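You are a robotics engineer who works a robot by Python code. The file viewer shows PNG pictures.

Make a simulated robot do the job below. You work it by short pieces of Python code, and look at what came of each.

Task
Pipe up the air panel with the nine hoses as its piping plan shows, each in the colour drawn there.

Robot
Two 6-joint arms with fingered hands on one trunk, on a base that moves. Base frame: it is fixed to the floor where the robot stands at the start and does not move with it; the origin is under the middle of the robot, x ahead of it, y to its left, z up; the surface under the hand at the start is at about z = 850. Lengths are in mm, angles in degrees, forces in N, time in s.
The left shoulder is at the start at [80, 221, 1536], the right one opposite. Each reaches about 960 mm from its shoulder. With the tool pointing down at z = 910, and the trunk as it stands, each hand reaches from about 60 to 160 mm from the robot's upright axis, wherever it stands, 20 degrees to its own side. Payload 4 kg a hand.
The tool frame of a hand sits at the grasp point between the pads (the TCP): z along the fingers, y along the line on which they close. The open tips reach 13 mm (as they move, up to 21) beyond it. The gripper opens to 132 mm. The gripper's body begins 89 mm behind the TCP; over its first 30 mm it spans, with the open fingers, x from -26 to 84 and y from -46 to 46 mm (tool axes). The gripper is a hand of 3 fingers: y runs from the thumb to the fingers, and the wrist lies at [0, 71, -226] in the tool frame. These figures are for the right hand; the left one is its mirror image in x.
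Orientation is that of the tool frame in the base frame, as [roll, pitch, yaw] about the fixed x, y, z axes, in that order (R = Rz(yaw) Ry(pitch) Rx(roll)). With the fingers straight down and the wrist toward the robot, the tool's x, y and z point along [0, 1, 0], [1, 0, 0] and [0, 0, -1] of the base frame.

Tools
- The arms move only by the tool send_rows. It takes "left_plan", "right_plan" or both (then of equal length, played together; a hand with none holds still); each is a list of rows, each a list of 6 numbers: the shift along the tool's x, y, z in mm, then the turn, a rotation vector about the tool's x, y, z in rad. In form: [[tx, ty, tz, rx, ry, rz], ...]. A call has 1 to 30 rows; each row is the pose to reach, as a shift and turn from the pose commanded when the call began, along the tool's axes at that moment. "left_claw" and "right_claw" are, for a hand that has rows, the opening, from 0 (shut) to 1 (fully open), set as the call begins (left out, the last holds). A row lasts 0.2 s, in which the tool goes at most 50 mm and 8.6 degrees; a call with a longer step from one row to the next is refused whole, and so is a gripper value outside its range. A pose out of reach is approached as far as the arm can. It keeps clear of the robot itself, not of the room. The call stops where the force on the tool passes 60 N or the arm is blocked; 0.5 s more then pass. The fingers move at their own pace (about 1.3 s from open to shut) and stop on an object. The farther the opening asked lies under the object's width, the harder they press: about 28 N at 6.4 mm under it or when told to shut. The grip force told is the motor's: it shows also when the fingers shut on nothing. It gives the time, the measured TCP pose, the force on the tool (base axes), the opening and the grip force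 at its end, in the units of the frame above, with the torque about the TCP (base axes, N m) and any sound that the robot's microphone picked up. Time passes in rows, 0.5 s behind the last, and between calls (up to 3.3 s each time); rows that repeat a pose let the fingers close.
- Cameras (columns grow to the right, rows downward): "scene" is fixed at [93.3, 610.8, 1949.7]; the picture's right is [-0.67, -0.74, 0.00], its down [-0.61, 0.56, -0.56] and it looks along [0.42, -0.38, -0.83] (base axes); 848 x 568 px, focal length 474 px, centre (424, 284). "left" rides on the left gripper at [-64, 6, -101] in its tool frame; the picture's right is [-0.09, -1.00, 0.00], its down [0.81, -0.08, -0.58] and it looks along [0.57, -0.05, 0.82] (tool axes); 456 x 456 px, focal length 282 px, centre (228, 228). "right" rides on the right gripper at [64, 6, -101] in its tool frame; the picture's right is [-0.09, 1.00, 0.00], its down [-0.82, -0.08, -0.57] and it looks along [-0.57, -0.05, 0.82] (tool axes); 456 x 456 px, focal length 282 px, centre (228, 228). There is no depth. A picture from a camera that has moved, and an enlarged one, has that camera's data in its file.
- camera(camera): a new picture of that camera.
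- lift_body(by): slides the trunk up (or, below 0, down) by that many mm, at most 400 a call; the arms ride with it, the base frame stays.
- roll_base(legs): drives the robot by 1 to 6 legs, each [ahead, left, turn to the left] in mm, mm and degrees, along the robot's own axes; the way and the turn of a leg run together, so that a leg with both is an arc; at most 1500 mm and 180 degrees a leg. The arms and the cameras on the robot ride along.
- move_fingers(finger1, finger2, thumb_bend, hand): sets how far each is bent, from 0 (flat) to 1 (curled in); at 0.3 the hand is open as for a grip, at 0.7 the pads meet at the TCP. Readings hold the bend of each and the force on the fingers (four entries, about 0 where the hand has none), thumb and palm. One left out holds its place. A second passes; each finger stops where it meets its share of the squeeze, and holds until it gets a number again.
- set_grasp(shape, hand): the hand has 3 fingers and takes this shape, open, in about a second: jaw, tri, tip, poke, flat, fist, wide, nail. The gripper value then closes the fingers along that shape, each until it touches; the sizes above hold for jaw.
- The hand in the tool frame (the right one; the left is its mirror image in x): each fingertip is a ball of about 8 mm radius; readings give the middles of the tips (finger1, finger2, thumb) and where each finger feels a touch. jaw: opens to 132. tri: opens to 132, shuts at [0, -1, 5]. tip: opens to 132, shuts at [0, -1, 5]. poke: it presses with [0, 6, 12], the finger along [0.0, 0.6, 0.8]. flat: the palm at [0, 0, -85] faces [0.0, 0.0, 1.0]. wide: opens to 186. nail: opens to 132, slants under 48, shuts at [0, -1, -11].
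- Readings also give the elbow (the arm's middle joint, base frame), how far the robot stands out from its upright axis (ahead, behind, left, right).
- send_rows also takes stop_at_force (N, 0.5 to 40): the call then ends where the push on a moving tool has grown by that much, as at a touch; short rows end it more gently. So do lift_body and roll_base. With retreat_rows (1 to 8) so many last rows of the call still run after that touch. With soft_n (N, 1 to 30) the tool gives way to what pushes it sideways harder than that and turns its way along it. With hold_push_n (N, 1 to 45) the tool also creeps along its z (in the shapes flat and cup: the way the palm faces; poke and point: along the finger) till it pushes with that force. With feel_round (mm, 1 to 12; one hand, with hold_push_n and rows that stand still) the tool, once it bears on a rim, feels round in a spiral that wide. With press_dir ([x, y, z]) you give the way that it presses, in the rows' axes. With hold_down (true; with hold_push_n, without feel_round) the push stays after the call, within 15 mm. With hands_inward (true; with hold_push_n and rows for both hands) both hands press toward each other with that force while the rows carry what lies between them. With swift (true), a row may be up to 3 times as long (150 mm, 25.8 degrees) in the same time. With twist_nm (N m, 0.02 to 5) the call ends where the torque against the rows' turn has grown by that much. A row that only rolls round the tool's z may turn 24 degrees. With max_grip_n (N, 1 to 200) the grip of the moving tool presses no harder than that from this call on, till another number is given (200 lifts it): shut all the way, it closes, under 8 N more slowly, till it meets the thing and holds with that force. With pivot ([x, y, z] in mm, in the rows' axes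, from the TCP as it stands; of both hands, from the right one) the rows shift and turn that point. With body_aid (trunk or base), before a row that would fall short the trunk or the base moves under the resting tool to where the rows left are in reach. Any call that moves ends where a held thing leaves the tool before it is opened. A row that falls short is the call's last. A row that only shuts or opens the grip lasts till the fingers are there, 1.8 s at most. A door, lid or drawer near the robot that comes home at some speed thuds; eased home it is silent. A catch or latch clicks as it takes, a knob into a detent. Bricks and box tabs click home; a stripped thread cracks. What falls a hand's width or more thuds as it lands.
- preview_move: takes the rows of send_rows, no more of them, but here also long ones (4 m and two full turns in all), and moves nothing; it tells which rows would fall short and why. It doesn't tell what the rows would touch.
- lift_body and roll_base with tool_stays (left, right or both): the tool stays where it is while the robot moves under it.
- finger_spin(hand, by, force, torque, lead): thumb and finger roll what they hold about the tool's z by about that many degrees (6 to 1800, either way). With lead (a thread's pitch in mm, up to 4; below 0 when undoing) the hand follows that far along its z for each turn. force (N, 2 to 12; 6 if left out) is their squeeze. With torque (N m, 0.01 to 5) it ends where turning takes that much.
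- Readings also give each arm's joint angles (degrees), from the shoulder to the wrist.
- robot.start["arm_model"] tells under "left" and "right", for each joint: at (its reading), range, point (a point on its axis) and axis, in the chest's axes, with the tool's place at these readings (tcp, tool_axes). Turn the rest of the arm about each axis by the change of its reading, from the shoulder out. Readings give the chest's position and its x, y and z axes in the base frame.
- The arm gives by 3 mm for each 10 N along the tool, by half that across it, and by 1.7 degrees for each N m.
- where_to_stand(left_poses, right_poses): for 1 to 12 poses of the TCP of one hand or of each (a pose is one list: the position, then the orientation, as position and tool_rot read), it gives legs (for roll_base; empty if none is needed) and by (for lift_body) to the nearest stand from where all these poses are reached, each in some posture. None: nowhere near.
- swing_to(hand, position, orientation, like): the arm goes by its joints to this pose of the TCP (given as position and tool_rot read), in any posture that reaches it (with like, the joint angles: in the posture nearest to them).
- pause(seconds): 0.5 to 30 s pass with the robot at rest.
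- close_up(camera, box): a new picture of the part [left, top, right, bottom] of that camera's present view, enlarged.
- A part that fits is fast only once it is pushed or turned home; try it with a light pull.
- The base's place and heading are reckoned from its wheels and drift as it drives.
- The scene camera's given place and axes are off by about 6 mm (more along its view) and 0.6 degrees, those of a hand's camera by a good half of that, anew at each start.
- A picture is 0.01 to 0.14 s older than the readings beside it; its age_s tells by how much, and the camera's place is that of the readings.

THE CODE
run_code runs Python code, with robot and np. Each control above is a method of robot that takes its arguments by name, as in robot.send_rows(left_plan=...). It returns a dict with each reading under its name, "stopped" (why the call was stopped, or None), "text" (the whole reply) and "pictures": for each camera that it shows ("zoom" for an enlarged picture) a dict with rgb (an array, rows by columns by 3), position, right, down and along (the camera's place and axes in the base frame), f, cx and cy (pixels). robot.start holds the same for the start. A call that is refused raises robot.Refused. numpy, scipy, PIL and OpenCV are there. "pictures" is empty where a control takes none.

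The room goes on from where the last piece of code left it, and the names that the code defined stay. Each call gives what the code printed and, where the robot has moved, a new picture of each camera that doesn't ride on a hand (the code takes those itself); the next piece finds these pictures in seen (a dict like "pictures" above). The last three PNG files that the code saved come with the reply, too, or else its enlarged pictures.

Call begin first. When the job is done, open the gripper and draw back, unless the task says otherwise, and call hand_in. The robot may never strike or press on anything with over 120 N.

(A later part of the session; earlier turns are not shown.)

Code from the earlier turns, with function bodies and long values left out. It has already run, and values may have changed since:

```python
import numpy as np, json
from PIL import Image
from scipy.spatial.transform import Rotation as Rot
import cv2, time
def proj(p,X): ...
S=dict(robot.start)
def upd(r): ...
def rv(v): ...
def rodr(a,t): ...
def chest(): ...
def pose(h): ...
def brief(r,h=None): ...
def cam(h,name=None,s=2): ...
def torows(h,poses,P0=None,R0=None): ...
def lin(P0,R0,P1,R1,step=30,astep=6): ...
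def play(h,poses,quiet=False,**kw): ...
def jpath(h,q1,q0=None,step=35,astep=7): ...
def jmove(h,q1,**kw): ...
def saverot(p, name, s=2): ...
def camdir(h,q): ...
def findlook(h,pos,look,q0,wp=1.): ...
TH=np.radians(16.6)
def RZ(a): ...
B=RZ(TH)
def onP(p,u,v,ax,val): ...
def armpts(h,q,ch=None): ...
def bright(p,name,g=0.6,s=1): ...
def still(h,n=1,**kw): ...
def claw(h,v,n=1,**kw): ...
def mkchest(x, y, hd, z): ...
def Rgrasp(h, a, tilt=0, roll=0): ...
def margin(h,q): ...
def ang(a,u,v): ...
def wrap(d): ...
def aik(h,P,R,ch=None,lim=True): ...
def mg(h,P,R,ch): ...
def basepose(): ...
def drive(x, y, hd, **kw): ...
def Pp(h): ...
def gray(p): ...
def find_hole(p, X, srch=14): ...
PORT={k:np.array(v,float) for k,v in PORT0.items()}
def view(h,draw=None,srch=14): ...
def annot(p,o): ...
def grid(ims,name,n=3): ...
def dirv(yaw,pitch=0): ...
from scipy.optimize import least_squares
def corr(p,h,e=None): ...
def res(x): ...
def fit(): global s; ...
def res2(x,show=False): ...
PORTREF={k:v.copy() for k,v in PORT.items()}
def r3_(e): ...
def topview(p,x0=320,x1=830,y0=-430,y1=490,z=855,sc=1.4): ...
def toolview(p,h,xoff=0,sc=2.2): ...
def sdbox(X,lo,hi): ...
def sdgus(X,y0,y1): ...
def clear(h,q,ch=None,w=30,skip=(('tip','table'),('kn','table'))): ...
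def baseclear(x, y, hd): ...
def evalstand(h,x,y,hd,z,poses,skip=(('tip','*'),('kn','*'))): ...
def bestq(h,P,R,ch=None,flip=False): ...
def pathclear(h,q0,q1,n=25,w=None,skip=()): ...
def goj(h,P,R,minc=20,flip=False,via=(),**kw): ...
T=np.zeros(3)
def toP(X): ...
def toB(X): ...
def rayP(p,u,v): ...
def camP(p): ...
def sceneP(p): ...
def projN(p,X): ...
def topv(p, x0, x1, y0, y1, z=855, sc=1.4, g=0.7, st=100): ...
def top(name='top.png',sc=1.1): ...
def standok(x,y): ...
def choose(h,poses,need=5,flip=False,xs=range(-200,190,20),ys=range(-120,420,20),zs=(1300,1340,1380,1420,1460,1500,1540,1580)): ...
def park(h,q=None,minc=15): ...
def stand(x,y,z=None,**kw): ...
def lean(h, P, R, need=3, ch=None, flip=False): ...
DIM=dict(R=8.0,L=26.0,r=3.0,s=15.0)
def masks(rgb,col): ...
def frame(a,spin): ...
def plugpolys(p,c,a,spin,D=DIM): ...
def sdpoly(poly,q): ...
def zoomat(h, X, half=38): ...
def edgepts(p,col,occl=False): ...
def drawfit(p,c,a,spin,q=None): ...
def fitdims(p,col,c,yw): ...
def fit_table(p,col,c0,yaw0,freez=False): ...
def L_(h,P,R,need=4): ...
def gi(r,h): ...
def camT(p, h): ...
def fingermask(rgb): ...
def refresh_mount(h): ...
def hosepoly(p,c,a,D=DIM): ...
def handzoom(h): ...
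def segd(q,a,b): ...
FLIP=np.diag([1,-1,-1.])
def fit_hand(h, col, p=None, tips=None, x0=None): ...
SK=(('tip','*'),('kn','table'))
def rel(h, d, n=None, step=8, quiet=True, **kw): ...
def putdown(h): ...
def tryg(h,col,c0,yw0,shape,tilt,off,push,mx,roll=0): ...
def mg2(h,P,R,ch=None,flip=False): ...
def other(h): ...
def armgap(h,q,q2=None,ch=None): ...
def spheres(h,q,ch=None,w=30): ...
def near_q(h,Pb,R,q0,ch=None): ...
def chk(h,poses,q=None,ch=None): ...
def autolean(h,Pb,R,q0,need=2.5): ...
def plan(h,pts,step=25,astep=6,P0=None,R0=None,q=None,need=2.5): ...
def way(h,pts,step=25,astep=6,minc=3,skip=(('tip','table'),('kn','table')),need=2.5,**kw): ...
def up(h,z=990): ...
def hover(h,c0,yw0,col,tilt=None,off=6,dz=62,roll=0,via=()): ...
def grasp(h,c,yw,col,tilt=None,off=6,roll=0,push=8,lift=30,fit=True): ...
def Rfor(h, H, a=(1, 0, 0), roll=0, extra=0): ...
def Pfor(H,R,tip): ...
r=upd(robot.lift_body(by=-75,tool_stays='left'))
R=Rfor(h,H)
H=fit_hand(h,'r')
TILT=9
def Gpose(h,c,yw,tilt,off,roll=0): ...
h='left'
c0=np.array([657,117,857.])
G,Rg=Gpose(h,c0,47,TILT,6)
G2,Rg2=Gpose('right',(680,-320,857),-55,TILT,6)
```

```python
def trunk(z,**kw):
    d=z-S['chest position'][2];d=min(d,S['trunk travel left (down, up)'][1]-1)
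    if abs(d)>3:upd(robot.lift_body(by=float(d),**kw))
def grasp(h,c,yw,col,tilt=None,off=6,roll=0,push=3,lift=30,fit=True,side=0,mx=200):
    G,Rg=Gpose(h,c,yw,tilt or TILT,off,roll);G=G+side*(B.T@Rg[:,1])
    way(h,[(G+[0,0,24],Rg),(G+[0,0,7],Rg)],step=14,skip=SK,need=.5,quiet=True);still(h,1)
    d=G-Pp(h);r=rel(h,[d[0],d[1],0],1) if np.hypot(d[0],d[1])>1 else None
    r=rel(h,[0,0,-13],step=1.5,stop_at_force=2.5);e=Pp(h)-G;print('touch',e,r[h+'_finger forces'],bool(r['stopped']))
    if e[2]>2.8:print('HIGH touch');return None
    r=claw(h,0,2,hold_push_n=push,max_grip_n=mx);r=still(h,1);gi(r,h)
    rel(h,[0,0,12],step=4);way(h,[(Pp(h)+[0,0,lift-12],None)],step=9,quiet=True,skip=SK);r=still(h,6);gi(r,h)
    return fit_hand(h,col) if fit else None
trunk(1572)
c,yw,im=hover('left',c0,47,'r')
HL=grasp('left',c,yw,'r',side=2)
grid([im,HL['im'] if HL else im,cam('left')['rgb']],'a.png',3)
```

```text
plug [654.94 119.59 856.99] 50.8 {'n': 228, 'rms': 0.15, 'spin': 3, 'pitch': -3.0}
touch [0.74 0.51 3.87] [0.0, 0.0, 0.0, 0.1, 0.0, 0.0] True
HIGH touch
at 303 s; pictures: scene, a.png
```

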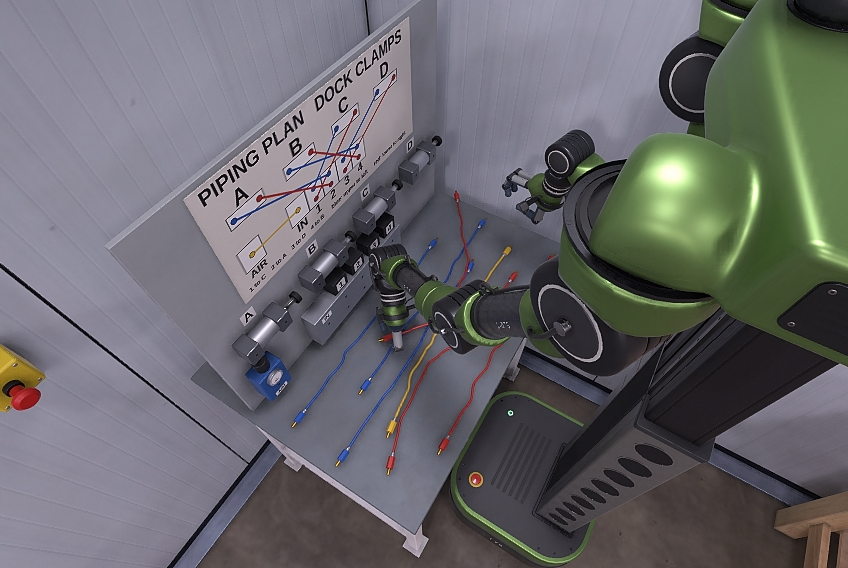

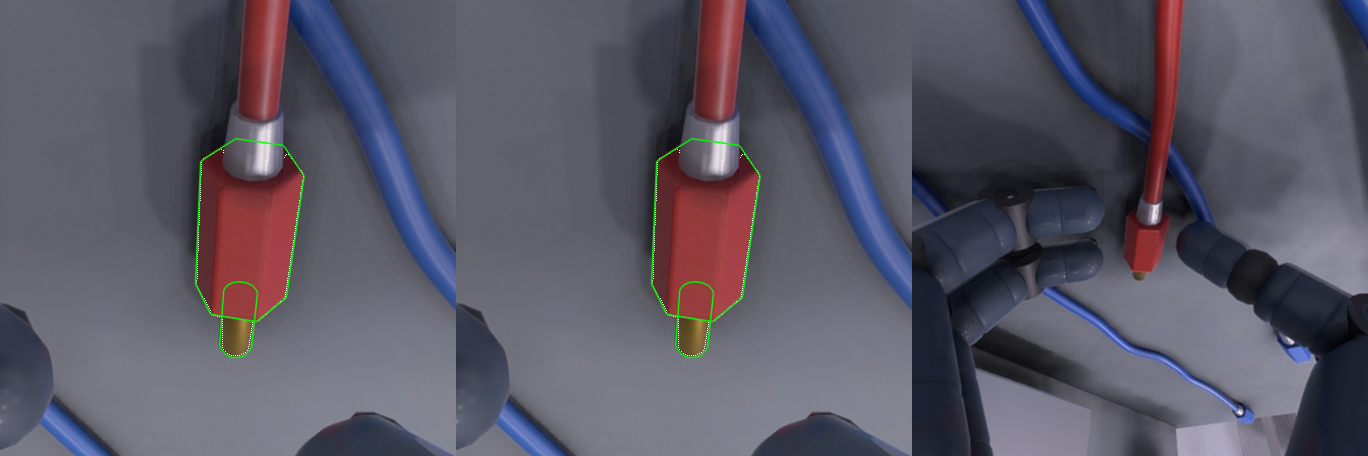

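```python
h='left';yd=B.T@pose(h)[1][:,1]
rel(h,[0,0,1.5],1);rel(h,yd*18,step=3);rel(h,-yd*5,step=3);rel(h,[0,0,45],step=12)
c,yw,im=hover('left',c+yd*14*np.array([1,1,0]),yw,'r')
HL=grasp('left',c,yw,'r',side=1)
grid([im,HL['im'] if HL else im,cam('left')['rgb']],'a.png',3)
```

```text
plug [663.51 110.7  856.97] 43.4 {'n': 233, 'rms': 0.15, 'spin': 0, 'pitch': -3.1}
touch [-1.89  1.1   1.17] [0.0, 0.0, 0.0, 0.0, 0.2, 0.1] True
  w 7.5 g 5.0 [[-11.8, 10.7, -11.5], [12.6, 12.4, -11.3], [0.7, -13.2, -12.6]] [2.3, 3.7, 0.0, 0.0, 6.6, 0.1] [[-11.3, 4.7, -10.5], [11.0, 7.3, -8.1], [-1.2, -7.6, -8.3]]
  w 7.0 g 5.3 [[-11.8, 10.7, -11.5], [12.3, 12.7, -9.4], [0.7, -13.2, -12.6]] [2.2, 2.8, 0.0, 0.0, 4.9, 0.0] [[-11.2, 5.0, -9.3], [10.5, 6.9, -6.2], [0.7, -6.9, -8.7]]
  in hand: c [ 8.28  0.87 -5.59] tip [34.86 -0.43 -0.2 ] yaw 2.8 pitch -11.4 spin -59 rms 0.23 n 234
at 319 s; pictures: scene, a.png
```

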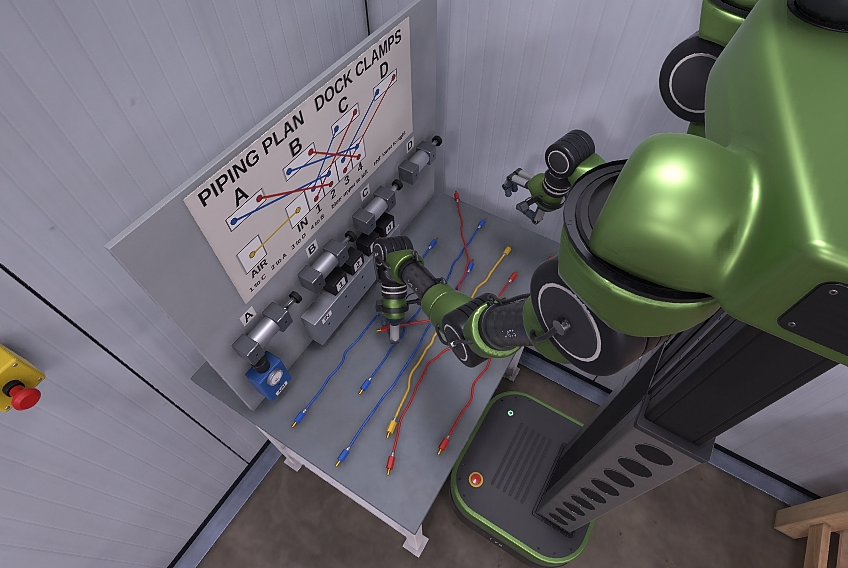

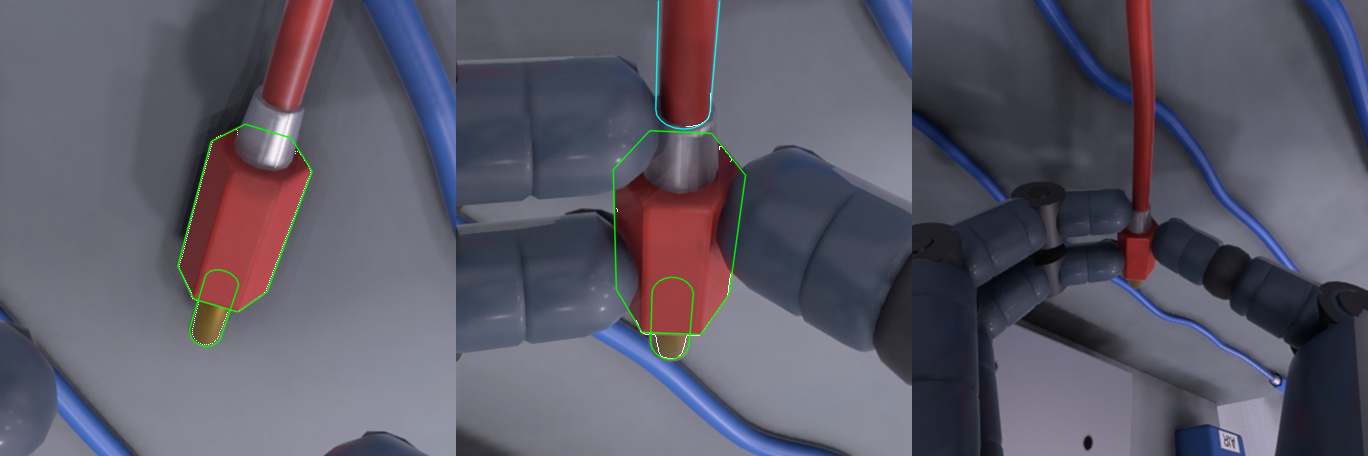

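```python
r=claw('left',0,5);gi(r,h);print(r['left_bend'])
r=claw('left',0,5,max_grip_n=25);gi(r,h)
print(r['text'][:600])
```

```text
w 7.0 g 4.7 [[-11.8, 10.7, -11.5], [12.3, 12.7, -9.4], [0.7, -13.2, -12.6]] [2.2, 2.7, 0.0, 0.0, 5.1, 0.0] [[-11.7, 5.5, -9.7], [10.6, 7.4, -6.0], [-0.3, -6.5, -8.1]]
[0.73, 0.72, 0.55]
  w 7.0 g 4.9 [[-11.8, 10.7, -11.5], [12.3, 12.7, -9.4], [0.7, -13.2, -12.6]] [2.2, 2.8, 0.1, 0.0, 5.0, 0.0] [[-10.3, 4.8, -9.5], [11.3, 7.1, -6.4], [0.5, -6.7, -7.9]]
time_s: 320.7
left_position: [599.6, 291.2, 880.3]
left_tool_rot: [179.6, -9.0, 59.9]
left_ft_force: [0.0, -1.2, -0.4]
left_mean force: [0.03, -0.28, -0.47]
left_wrist_torque: [-0.04, -0.03, -0.01]
left_grip_width: 7.0
left_grasp_force: 4.9
left_shape: nail
left_bend: [0.73, 0.72, 0.55]
left_finger forces: [2.2, 2.8, 0.1, 0.0, 5.0, 0.0]
left_fingertips: [[-11.8, 10.7, -11.5], [12.3, 12.7, -9.4], [0.7, -13.2, -12.6]]
left_touch: [[-10.3, 4.8, -9.5], [11.3, 7.1, -6.4], [0.5, -6.7, -7.9]]
left_joint angles: [-27.2, 21.4, 0.0, 52.3, -20.2, -108.8, -16.7]
left_elbow: [327.9, 283.8, 1234.8]
right_po
at 321 s; pictures: scene
```

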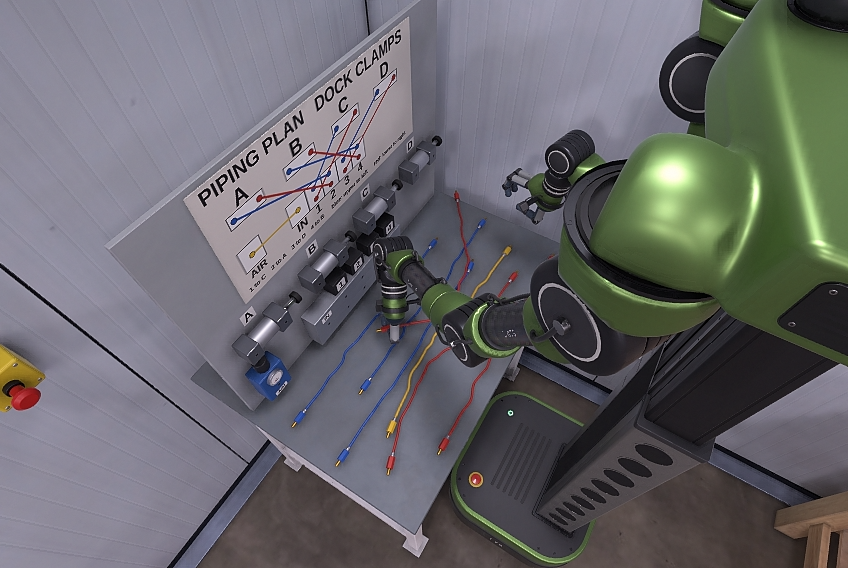

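```python
way(h,[((675,180,895),Rgrasp(h,dirv(65),TILT)),((665,270,895),Rgrasp(h,dirv(80),TILT,-3))],step=12,astep=4);gi(S,h)
top(sc=1.2);
```

```text
t=324 stop=None | l p=[559.9, 447.9, 893.3] rpy=[172.5, -9.7, 97.5] F=[-0.1, -1.1, -0.3] w=6.9 g=4.4
  w 6.9 g 4.4 [[-12.2, 12.0, -10.6], [12.3, 12.7, -9.4], [0.7, -13.2, -12.6]] [2.1, 2.9, 0.1, 0.0, 4.9, 0.0] [[-11.1, 4.2, -9.8], [11.4, 6.8, -7.0], [-0.3, -7.0, -8.3]]
at 324 s; pictures: scene, top.png
```

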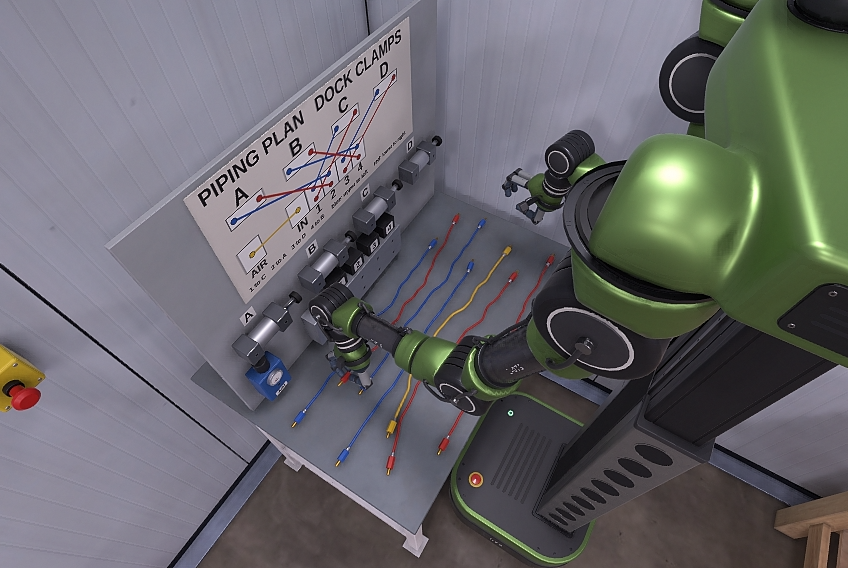

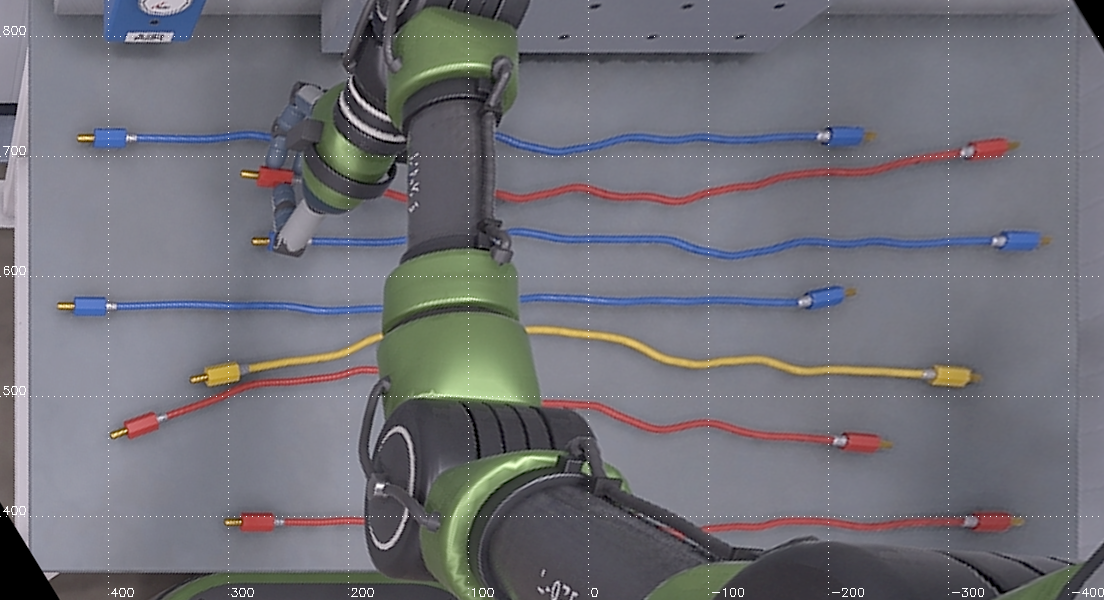

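```python
way(h,[((655,318,885),Rgrasp(h,dirv(86),TILT,-2)),((655,318,862),Rgrasp(h,dirv(86),TILT,-2))],step=12,skip=SK,need=1,quiet=True)
def putdown(h):
    r=rel(h,[0,0,-(Pp(h)[2]-843)],step=2,stop_at_force=2.5);claw(h,26/132,3);rel(h,[0,0,20],step=10);way(h,[(Pp(h)+[0,0,40],None)],quiet=True,skip=SK)
putdown('left')
z=sceneP(robot.close_up(camera='scene',box=[410,190,510,270])['pictures']['zoom'])
Image.fromarray(topv(z,560,800,-420,-120,sc=2.5,st=50)).save('a.png')
```

```text
at 333 s; pictures: scene, a.png
```

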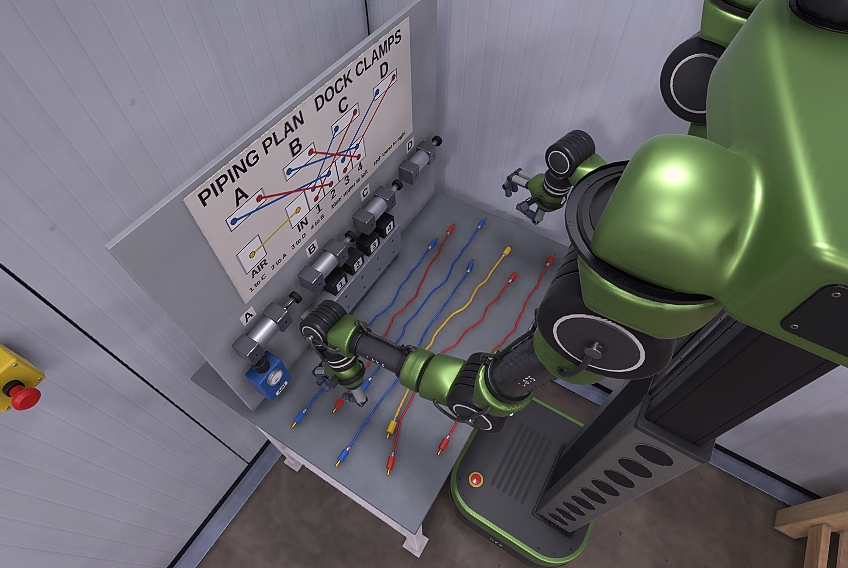

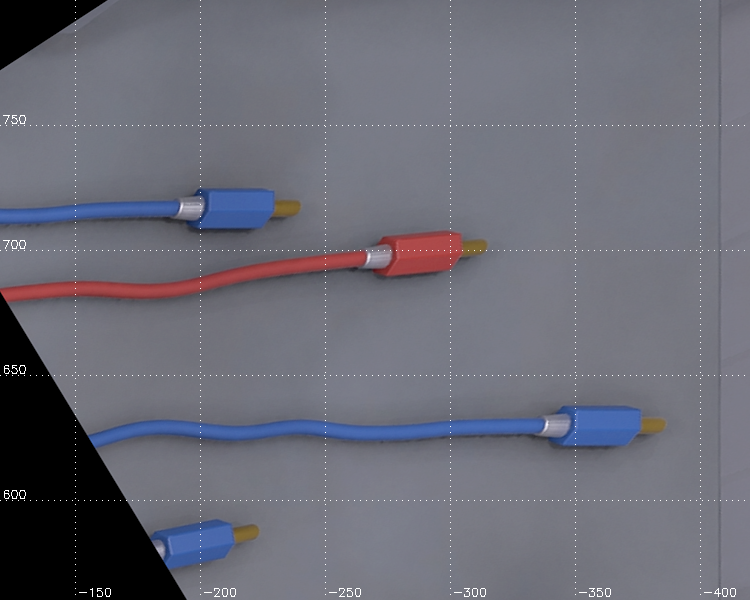

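```python
def nudge(h,p0,p1,yaw=0,tilt=10,via=()):
    # p0,p1: TCP xy at start and end; hand nearly shut
    R=Rgrasp(h,dirv(yaw),tilt);claw(h,8/132,2)
    goj(h,np.r_[p0,900],R,minc=5,quiet=True,via=via)
    way(h,[(np.r_[p0,858],R)],step=14,skip=SK,quiet=True)
    r=rel(h,[0,0,-13],step=2,stop_at_force=2.5);print('touch',Pp(h));rel(h,[0,0,1.5],1)
    r=rel(h,np.r_[np.array(p1)-p0,0],step=5,stop_at_force=6);brief(r,h)
    d=np.r_[np.array(p0)-p1,0];rel(h,d/np.linalg.norm(d)*4,1);rel(h,[0,0,55],step=14);claw(h,26/132,2)
nudge('right',np.array([732,-303.]),np.array([691,-303.]))
c,yw,im=hover('right',np.array([663,-289,857.]),-90,'r',roll=3)
grid([im,cam('right')['rgb']],'a.png',2)
```

```text
touch [ 732.48 -300.49  849.1 ]
t=344 stop=None | r p=[748.9, -92.7, 851.5] rpy=[-179.9, 10.0, -163.4] F=[0.0, 0.3, -0.6] w=8.6 g=0.0
plug [ 663.52 -285.93  856.99] -95.5 {'n': 255, 'rms': 0.15, 'spin': -5, 'pitch': -1.0}
at 350 s; pictures: scene, a.png
```

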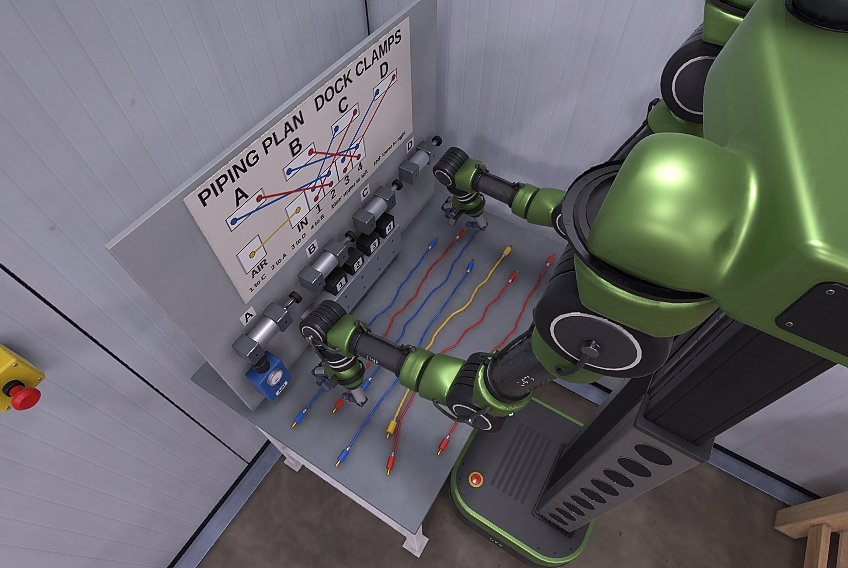

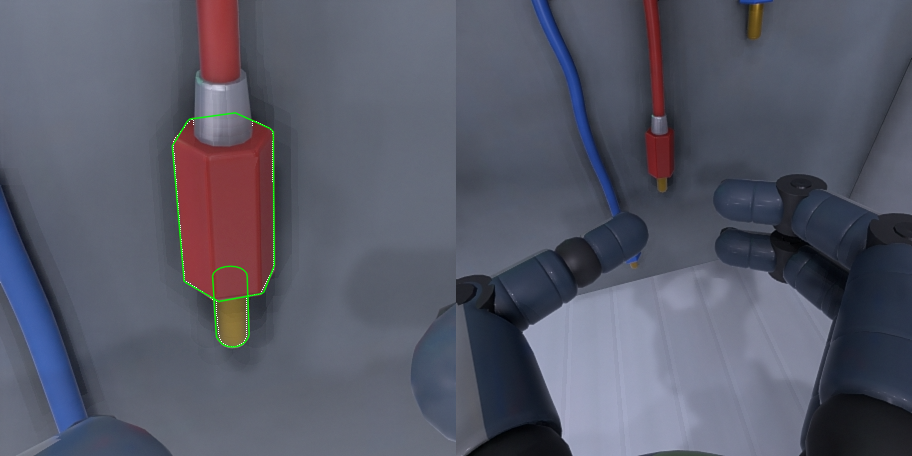

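```python
h='right';ims=[]
def relook(h,c,yw,col):
    zp=zoomat(h,np.array(c,float));c,yw,inf,im=fit_table(zp,col,np.array([c[0],c[1],857.]),yw);print('plug',c,round(yw,1),inf);return c,yw,im
for tilt,off,push in[(6,6,3),(9,6,8),(12,6,6)]:
    print('---',tilt,off,push)
    H=grasp(h,c,yw,'r',tilt=tilt,off=off,push=push,roll=2,lift=20)
    if H:ims.append(H['im'])
    putdown(h);c,yw,im=relook(h,c,yw,'r')
grid(ims,'a.png',3)
```

```text
--- 6 6 3
Traceback (most recent call last):
  File "code73", line 7, in <module>
    H=grasp(h,c,yw,'r',tilt=tilt,off=off,push=push,roll=2,lift=20)
  File "code67", line 7, in grasp
    way(h,[(G+[0,0,24],Rg),(G+[0,0,7],Rg)],step=14,skip=SK,need=.5,quiet=True);still(h,1)
    ~~~^^^^^^^^^^^^^^^^^^^^^^^^^^^^^^^^^^^^^^^^^^^^^^^^^^^^^^^^^^^^^^^^^^^^^^^
  File "code62", line 33, in way
    if c[0]<minc: raise Exception('clearance %s'%(c,))
                  ^^^^^^^^^^^^^^^^^^^^^^^^^^^^^^^^^^^^
Exception: clearance (2.8, 'wrist', 'cyl')
at 350 s; pictures: none, as the robot has not moved
```

```python
ims=[]
for tilt,off,push in[(6,6,3),(9,6,8),(12,6,6)]:
    print('---',tilt,off,push)
    H=grasp(h,c,yw,'r',tilt=tilt,off=off,push=push,roll=4,lift=20)
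    if H:ims.append(H['im'])
    putdown(h);c,yw,im=relook(h,c,yw,'r')
grid(ims,'a.png',3)
```

```text
--- 6 6 3
touch [-0.3  -0.61  0.74] [0.0, 0.0, 0.1, 0.0, 1.1, 0.1] True
  w 8.6 g 5.0 [[12.0, 12.3, -10.7], [-11.7, 12.5, -11.3], [-0.8, -12.9, -11.9]] [2.7, 2.8, 0.0, 0.0, 5.7, 0.0] [[6.8, 7.8, -8.0], [-10.5, 6.2, -8.3], [0.3, -7.0, -8.8]]
  w 6.4 g 28.3 [[11.9, 11.7, -10.0], [-11.4, 11.8, -9.4], [0.3, -9.0, -14.9]] [12.5, 13.4, 0.1, 0.0, 22.1, 0.1] [[8.4, 6.9, -5.8], [-10.2, 6.9, -6.0], [-1.2, -5.5, -10.0]]
  in hand: c [-5.86  0.76 -3.84] tip [-32.87  -1.7   -2.58] yaw -5.2 pitch -2.7 spin -13 rms 0.28 n 273
plug [ 665.62 -284.88  856.99] -98.9 {'n': 254, 'rms': 0.15, 'spin': -3, 'pitch': -0.6}
--- 9 6 8
touch [-0.18 -1.04  2.37] [0.1, 0.0, 0.0, 0.0, 1.7, 0.0] True
  w 7.8 g 27.5 [[11.8, 10.7, -11.9], [-11.6, 13.5, -10.8], [-0.7, -9.7, -14.0]] [10.3, 12.4, 0.0, 0.1, 22.1, 0.0] [[9.4, 5.6, -11.1], [-13.7, 6.3, -6.3], [0.2, -5.1, -11.0]]
  w 6.4 g 28.5 [[11.8, 11.3, -11.7], [-12.5, 12.8, -9.7], [0.4, -8.2, -15.0]] [9.7, 13.5, 0.0, 0.0, 22.2, 0.0] [[11.2, 5.9, -8.9], [-13.0, 7.8, -6.7], [-1.5, -4.1, -9.1]]
  in hand: c [-8.8   0.67 -1.35] tip [-35.91  -0.35  -0.37] yaw -2.2 pitch -2.1 spin -9 rms 0.33 n 288
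plug [ 667.89 -286.33  856.99] -98.7 {'n': 246, 'rms': 0.15, 'spin': -3, 'pitch': -0.9}
--- 12 6 6
Traceback (most recent call last):
  File "code74", line 5, in <module>
    H=grasp(h,c,yw,'r',tilt=tilt,off=off,push=push,roll=4,lift=20)
  File "code67", line 7, in grasp
    way(h,[(G+[0,0,24],Rg),(G+[0,0,7],Rg)],step=14,skip=SK,need=.5,quiet=True);still(h,1)
    ~~~^^^^^^^^^^^^^^^^^^^^^^^^^^^^^^^^^^^^^^^^^^^^^^^^^^^^^^^^^^^^^^^^^^^^^^^
  File "code62", line 33, in way
    if c[0]<minc: raise Exception('clearance %s'%(c,))
                  ^^^^^^^^^^^^^^^^^^^^^^^^^^^^^^^^^^^^
Exception: clearance (2.4, 'wrist', 'cyl')
at 383 s; pictures: scene, 381_zoom.png, 391_zoom.png, 397_zoom.png
```

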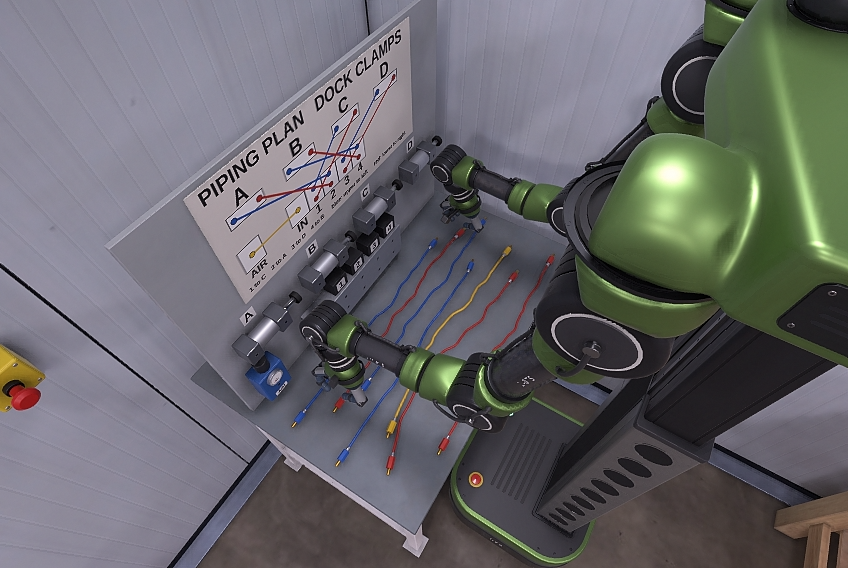

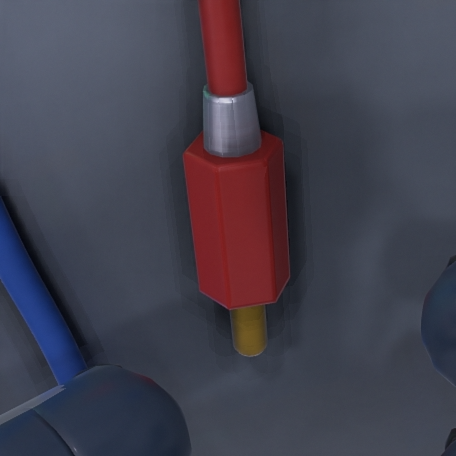

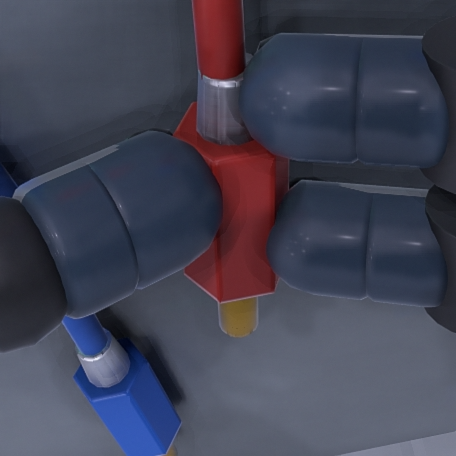

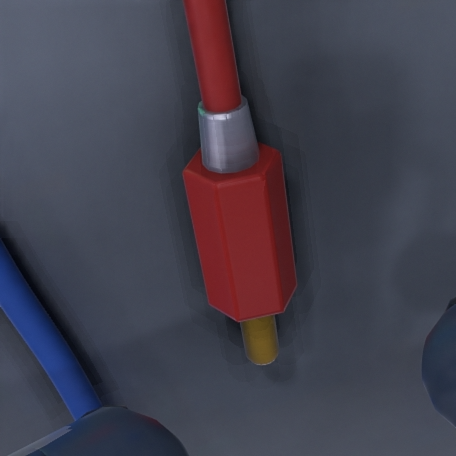

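```python
import inspect
def fit_hand(h,col,p=None,tips=None,x0=None,quiet=False):
    p=handzoom(h) if p is None else p;tips=np.array(S[h+'_fingertips']) if tips is None else tips
    f=dict(p)
    for k in('position','right','down','along'):f[k]=FLIP@p[k]
    sx=1 if h=='left' else -1;q,m=edgepts(f,col);keep=np.ones(len(q),bool)
    for t,d in zip(tips,([0,30,-3],[0,30,-3],[0,-22,-20]) if S[h+'_shape']=='nail' else ([0,20,-20],[0,20,-20],[0,-15,-25])):
        z=(t-p['position'])@p['along'];keep&=segd(q,projN(p,t),projN(p,t+d))>9.2*p['f']/z
    q=q[keep];zc=4.5 if S[h+'_shape']=='nail' else -6;c0=np.array([sx*8.,0,zc]);mm=((c0-f['position'])@f['along'])/f['f']
    def un(x):return x[:3],dirv(x[3]+(0 if sx>0 else 180),x[4]),np.radians(x[5])
    def sd(x,q):
        c,a,sp=un(x);po=plugpolys(f,c,a,sp)
        return np.minimum(np.minimum(sdpoly(po[0],q),sdpoly(po[1],q)+x[6]/mm),sdpoly(hosepoly(f,c,a),q)+x[7]/mm)*mm+.5*mm
    xp=np.r_[c0,0,-2,0,.2,.1];sg=np.array([4,3,.8,6,8,1e3,.2,.15]);best=None
    starts=[np.r_[c0+[dx*sx,0,0],0,pt,sp,.2,.1] for sp in(-20,0,20) for dx,pt in((0,-2),(3,-6),(-3,-2))] if x0 is None else [x0]
    for x in starts:
        for thr in((4,2.5,1.5,.9) if x0 is None else (2.5,1.5,.9)):
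            c,a,sp=un(x);e=sd(x,q);ok=np.abs(e)<thr
            d0=projN(f,c+a*27)-projN(f,c-a*21);d0/=np.linalg.norm(d0);s0=(q-projN(f,c-a*21))@d0*mm
            ok&=(s0>-4)&~((s0>3.5)&(s0<14)&(e<-.4))
            qq=q[ok][::(3 if thr>1 else 1)]
            if len(qq)<12:break
            w=np.sqrt(60/len(qq))
            x=least_squares(lambda x:np.r_[np.arcsinh(sd(x,qq)/.25)*w,(x-xp)/sg],x,x_scale=[1,1,1,2,2,5,.2,.2],max_nfev=12).x
        e=sd(x,q);sc_=np.exp(-(e/.3)**2).sum()-((x-xp)**2/sg**2).sum()*2
        if best is None or sc_>best[0]:best=(sc_,x,qq)
    _,x,qq=best;c,a,sp=un(x);im=drawfit(f,c,a,sp,qq);cv2.polylines(im,[np.round((hosepoly(f,c,a)-.5)*16).astype(np.int32)],True,(0,255,255),1,cv2.LINE_AA,4)
    out=dict(c=FLIP@c,a=FLIP@a,tip=FLIP@(c+a*(DIM['L']/2+DIM['s'])),x=x,rms=float(sd(x,qq).std()),n=len(qq),im=im,p=p,col=col)
    if not quiet:print('  in hand',h,': c',out['c'],'tip',out['tip'],'yaw %.1f pitch %.1f spin %.0f rms %.2f n %d'%(x[3],x[4],x[5],out['rms'],out['n']),x[6:])
    return out
HH={}
HH['right']=grasp('right',c,yw,'r',tilt=9,off=6.5,push=8,roll=6,lift=20)
c,yw,im=relook('left',[655,326,857],86,'r')
HH['left']=grasp('left',c,yw,'r',tilt=9,off=6.5,push=8,roll=-3,lift=20)
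grid([HH['left']['im'],HH['right']['im']],'a.png',2)
```

```text
touch [ 0.48 -0.56  1.97] [0.1, 0.0, 0.1, 0.0, 2.1, 0.0] True
  w 9.7 g 27.7 [[11.9, 11.7, -12.0], [-11.7, 11.9, -10.1], [-0.2, -9.5, -15.7]] [12.6, 12.4, 0.0, 0.0, 23.7, 0.0] [[9.0, 7.1, -8.1], [-11.2, 7.3, -6.7], [-0.3, -5.0, -12.2]]
  w 9.4 g 27.4 [[11.8, 12.3, -10.8], [-12.4, 13.0, -11.1], [-0.2, -9.0, -16.4]] [12.9, 13.5, 0.0, 0.0, 21.0, 0.0] [[9.0, 7.7, -6.8], [-11.6, 7.3, -6.5], [-0.3, -4.7, -10.8]]
  in hand right : c [-6.93  0.83 -4.55] tip [-33.93  -1.21  -2.52] yaw -4.3 pitch -4.3 spin 45 rms 0.25 n 286 [0.51 0.25]
plug [655.43 319.49 856.99] 92.3 {'n': 240, 'rms': 0.14, 'spin': 4, 'pitch': -1.5}
touch [-0.54  1.22  2.07] [0.1, 0.0, 0.0, 0.0, 1.1, 0.0] True
  w 9.1 g 4.3 [[-12.0, 12.4, -11.0], [11.4, 12.4, -11.3], [0.2, -12.5, -13.2]] [2.8, 3.5, 0.0, 0.1, 9.5, 0.1] [[-9.8, 7.1, -9.9], [10.6, 7.4, -7.4], [-2.2, -7.7, -6.8]]
  w 6.6 g 28.2 [[-11.9, 11.5, -10.0], [12.1, 12.0, -9.5], [0.1, -9.3, -15.3]] [9.3, 11.9, 0.0, 0.0, 20.4, 0.0] [[-11.0, 6.5, -9.1], [12.4, 7.0, -5.9], [0.6, -5.4, -10.0]]
  in hand left : c [ 8.94  1.11 -4.62] tip [35.98 -0.72 -2.85] yaw 3.9 pitch -3.7 spin 11 rms 0.15 n 255 [ 0.28 -0.02]
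at 403 s; pictures: scene, a.png
```

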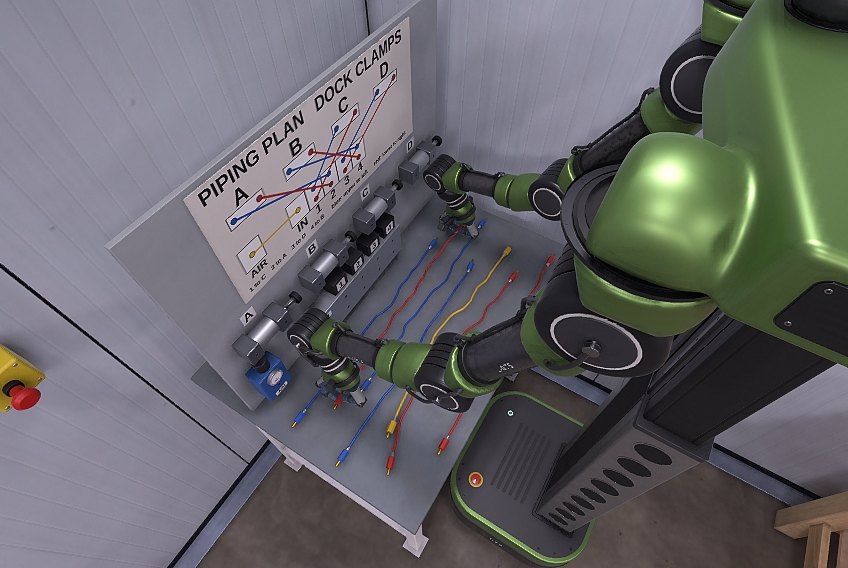

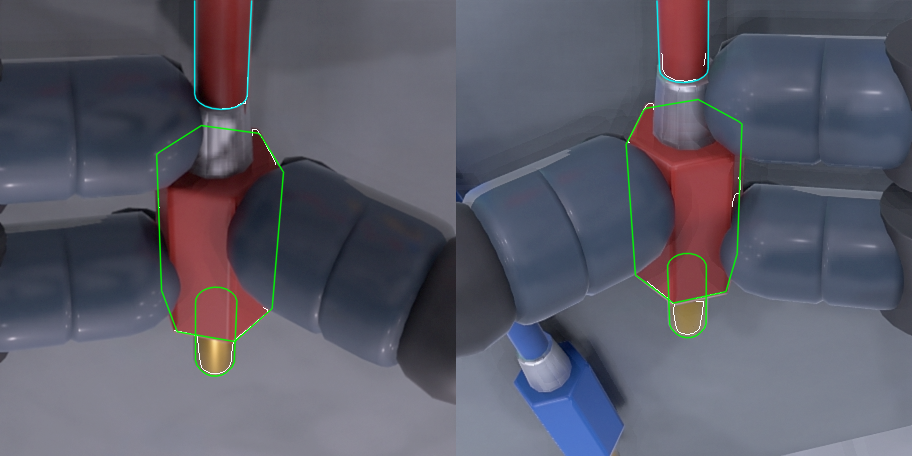

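```python
def way2(ptsL,ptsR,step=20,astep=5,minc=3,skip=(('tip','table'),('kn','table')),dry=False,**kw):
    pts={'left':ptsL,'right':ptsR};cur={h:pose(h) for h in pts};q={h:np.array(S[h+'_joint angles']) for h in pts};out={h:[] for h in pts};cm=(1e9,);gm=1e9
    for i in range(len(ptsL)):
        tg={h:(toB(pts[h][i][0]),cur[h][1] if pts[h][i][1] is None else pts[h][i][1]) for h in pts}
        n=max(len(lin(*cur[h],*tg[h],step,astep)) for h in pts)
        for k in range(1,n+1):
            for h in pts:
                P0,R0=cur[h];P1,R1=tg[h];Pk=P0+(P1-P0)*k/n;Rk=R0@rv(Rot.from_matrix(R0.T@R1).as_rotvec()*k/n)
                Rl,q2=autolean(h,Pk,Rk,q[h])
                if np.abs(q2-q[h]).max()>40 or margin(h,q2)<-.5:raise Exception('joint trouble %s %s -> %s'%(h,q[h],q2))
                q[h]=q2;out[h].append((Pk,Rl));cm=min(cm,clear(h,q2,w=S[h+'_grip_width'],skip=skip)+(h,))
            gm=min(gm,armgap('left',q['left'],q['right']))
        cur=tg
    # split steps that are too long
    fin={h:[] for h in pts};last={h:pose(h) for h in pts}
    for k in range(len(out['left'])):
        n=max(len(lin(*last[h],*out[h][k],45,7.5)) for h in pts)
        for h in pts:
            (P0,R0),(P1,R1)=last[h],out[h][k];w=Rot.from_matrix(R0.T@R1).as_rotvec()
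            fin[h]+=[(P0+(P1-P0)*j/n,R0@rv(w*j/n)) for j in range(1,n+1)];last[h]=out[h][k]
    print('way2 clear',cm,'gap',round(gm),q)
    if dry:return
    if cm[0]<minc or gm<8:raise Exception('clearance')
    for i in range(0,len(fin['left']),30):
        r=upd(robot.send_rows(left_plan=torows('left',fin['left'][i:i+30]),right_plan=torows('right',fin['right'][i:i+30]),**kw))
        if r['stopped']:break
    print('stop',r['stopped'],[(Pp(h),S[h+'_grip_width'],S[h+'_grasp_force']) for h in pts]);return r
def W(h,x,y,z,yaw,tilt=4,roll=0): return (np.array([x,y,z],float),Rgrasp(h,dirv(yaw),tilt,roll))
l,r_='left','right'
way2([W(l,650,295,905,80),W(l,650,255,940,55),W(l,655,150,960,15),W(l,660,40,980,0)],
     [W(r_,660,-275,905,-85,4,5),W(r_,660,-275,950,-55),W(r_,665,-290,1010,-15),W(r_,670,-305,1085,0)])
for h in(l,r_):HH[h]=fit_hand(h,'r',x0=HH[h]['x'])
grid([cam('left')['rgb'],cam('right')['rgb']],'a.png',2)
```

```text
way2 clear (14.6, 'wrist', 'cyl', 'right') gap 123 {'left': array([ -35.5 ,   17.65,    0.  ,   75.25,  -36.5 , -111.66,  -60.96]), 'right': array([   6.69,    7.63,    0.  ,  106.53,  -40.14, -101.15, -108.14])}
stop None [(array([658.31,  40.52, 981.  ]), 6.5, 27.8), (array([ 669.73, -306.93, 1084.4 ]), 8.9, 27.7)]
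  in hand left : c [ 9.54  1.02 -4.35] tip [36.61 -0.23 -2.62] yaw 2.6 pitch -3.7 spin 13 rms 0.30 n 273 [0.24 0.02]
  in hand right : c [-7.18  0.9  -4.24] tip [-34.23  -0.58  -2.5 ] yaw -3.1 pitch -3.7 spin 47 rms 0.27 n 297 [0.38 0.14]
at 409 s; pictures: scene, a.png
```

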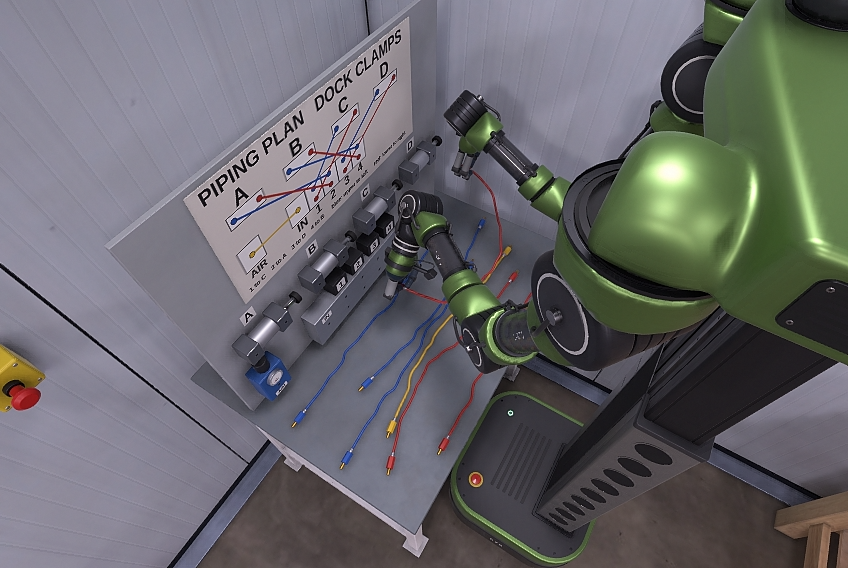

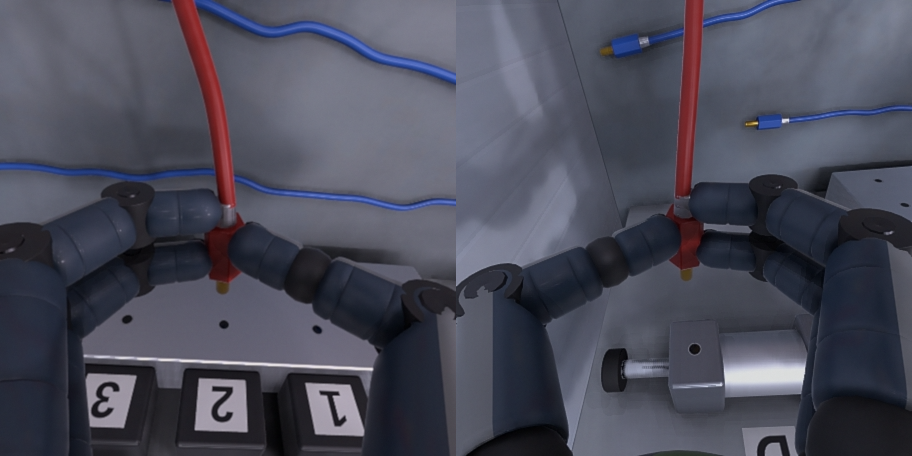

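```python
PORT={k:v.copy() for k,v in PORTREF.items()}
DONE=set()
def holes(h,srch=5):
    p=corr(cam(h),h);o={}
    for k,X in PORT.items():
        if k in DONE:continue
        uv=find_hole(p,toB(X),srch)
        if uv is not None:o[k]=uv
    return p,o
def reloc(obs,sig=(3,3,.4,.25)):
    global T,B,TH
    piv=toB([774,40,0]);T0=T.copy();B1=B.copy()
    def tf(x):
        Rz=RZ(np.radians(x[3]));return Rz@B1,Rz@(T0-piv)+piv+B1@x[:3]
    def rr(x):
        Bn,Tn=tf(x);return np.concatenate([(proj(p,Bn@PORT[k]+Tn)-uv)/.6 for p,o in obs for k,uv in o.items()]+[np.r_[x[0],x[1],x[2]+T0[2],x[3]]/np.array(sig)])
    s=least_squares(rr,np.zeros(4),loss='soft_l1');B,T=tf(s.x);TH=np.arctan2(B[1,0],B[0,0])
    print('reloc',s.x,[list(o) for p,o in obs],'res',np.abs(s.fun[:-4]).max().round(1))
def campair(h,box=(153,170,303,320)):
    z=robot.close_up(camera=h,box=list(box))['pictures']['zoom'];return camT(z,h),camP(corr(z,h))
def t2p(pt,pp):
    # tool pose in panel frame, from a picture given in both frames
    Mt=np.array([pt['right'],pt['down'],pt['along']]).T;Mp=np.array([pp['right'],pp['down'],pp['along']]).T
    R=Mp@Mt.T;return pp['position']-R@pt['position'],R
def hole_zoom(pp,X,srch=3):
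    g=cv2.GaussianBlur(pp['rgb'].max(2).astype(np.float32),(0,0),1.2);z=(X-pp['position'])@pp['along'];k=pp['f']/z
    t=np.arange(40)*np.pi/20;cs=np.c_[0*t,np.cos(t),np.sin(t)]
    def samp(X,r):
        uv=(projN(pp,X+cs*r)-.5).astype(np.float32);return cv2.remap(g,uv[:,0][None],uv[:,1][None],cv2.INTER_LINEAR,borderMode=cv2.BORDER_REPLICATE)[0]
    def score(X):
        a=samp(X,2.9);b=samp(X,3.7);return np.mean(np.clip((b-a)/(b+a+10),-.1,.25))
    best=max((score(X+[0,dy,dz]),dy,dz) for dy in np.arange(-srch,srch+.1,.3) for dz in np.arange(-srch,srch+.1,.3))
    X=X+[0,best[1],best[2]];rs=np.arange(2.2,4.2,.05);V=np.array([samp(X,r) for r in rs]);D=np.diff(V,axis=0);i=D.argmax(0);w=D.max(0);re=rs[i]+.025
    ok=w>.35*np.median(w);A=np.c_[np.ones(40),cs[:,1],cs[:,2]]
    s=least_squares(lambda x:(A@x-re)[ok],[3.3,0,0],loss='cauchy',f_scale=.08)
    return X+[0,s.x[1],s.x[2]],s.x[0],best[0]
def measure(h,k,refit=True):
    pt,pp=campair(h);H=HH[h]
    if refit:H=HH[h]=fit_hand(h,H['col'],p=pt,x0=H['x'],quiet=True)
    P,R=t2p(pt,pp);tip=P+R@H['tip'];a=R@H['a'];X,rad,sc=hole_zoom(pp,PORT[k])
    im=H['im'].copy() if refit else pp['rgb'].copy();t=np.arange(30)*np.pi/15
    cv2.polylines(im,[np.round((projN(pp,X+np.c_[0*t,np.cos(t),np.sin(t)]*rad)-.5)*16).astype(np.int32)],True,(255,0,255),1,cv2.LINE_AA,4)
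    print(' %s hole-map %s r %.2f sc %.2f | tip-hole %s | yaw %.1f pitch %.1f | tip in tool %s'%(k,(X-PORT[k])[1:],rad,sc,tip-X,np.degrees(a[1]),np.degrees(a[2]),H['tip']))
    return tip,X,im
def lineup(h,k,extra=0,roll=0,gap=9):
    H=HH[h];R=Rfor(h,H,roll=roll,extra=extra)
    way(h,[(Pfor(H,R,PORT[k]-[40,0,0]),R)],step=15,need=1,quiet=True,skip=SK);still(h,1)
    obs=[holes(h)];o=holes(other(h))
    if o[1]:obs.append(o)
    reloc(obs)
    way(h,[(Pfor(H,R,PORT[k]-[gap,0,0]),R)],step=8,need=1,quiet=True,skip=SK,minc=-3);still(h,2)
    ims=[]
    for i in range(3):
        tip,X,im=measure(h,k);e=X-tip;ims.append(im)
        if np.hypot(e[1],e[2])<.35 or i==2:break
        rel(h,[0,e[1],e[2]],1);still(h,2)
    return tip,X,ims
reloc([holes('left'),holes('right')])
print(mg2('right',PORT['DR']-[22,0,5],Rfor('right',HH['right'])))
tip,X,ims=lineup('right','DR');grid(ims,'a.png',3)
```

```text
reloc [0.26 1.61 0.19 0.02] [['u1', 'u2', 'u3'], ['DR', 'l4']] res 2.6
18.492951583621448
reloc [-0.64  0.01  0.87 -0.36] [['DR', 'l4'], ['u1', 'u2', 'u3']] res 1.2
 DR hole-map [-0.   -0.19] r 3.67 sc 0.25 | tip-hole [-11.36   1.52  -2.91] | yaw 0.5 pitch -0.5 | tip in tool [-34.16  -0.5   -2.52]
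 DR hole-map [-0.78 -1.39] r 3.66 sc 0.25 | tip-hole [-11.7   -0.44  -0.06] | yaw 0.5 pitch -0.5 | tip in tool [-34.21  -0.51  -2.49]
 DR hole-map [-0.55  0.61] r 3.63 sc 0.25 | tip-hole [-10.32   0.38  -1.11] | yaw 0.5 pitch -0.4 | tip in tool [-34.21  -0.54  -2.51]
at 415 s; pictures: scene, a.png
```

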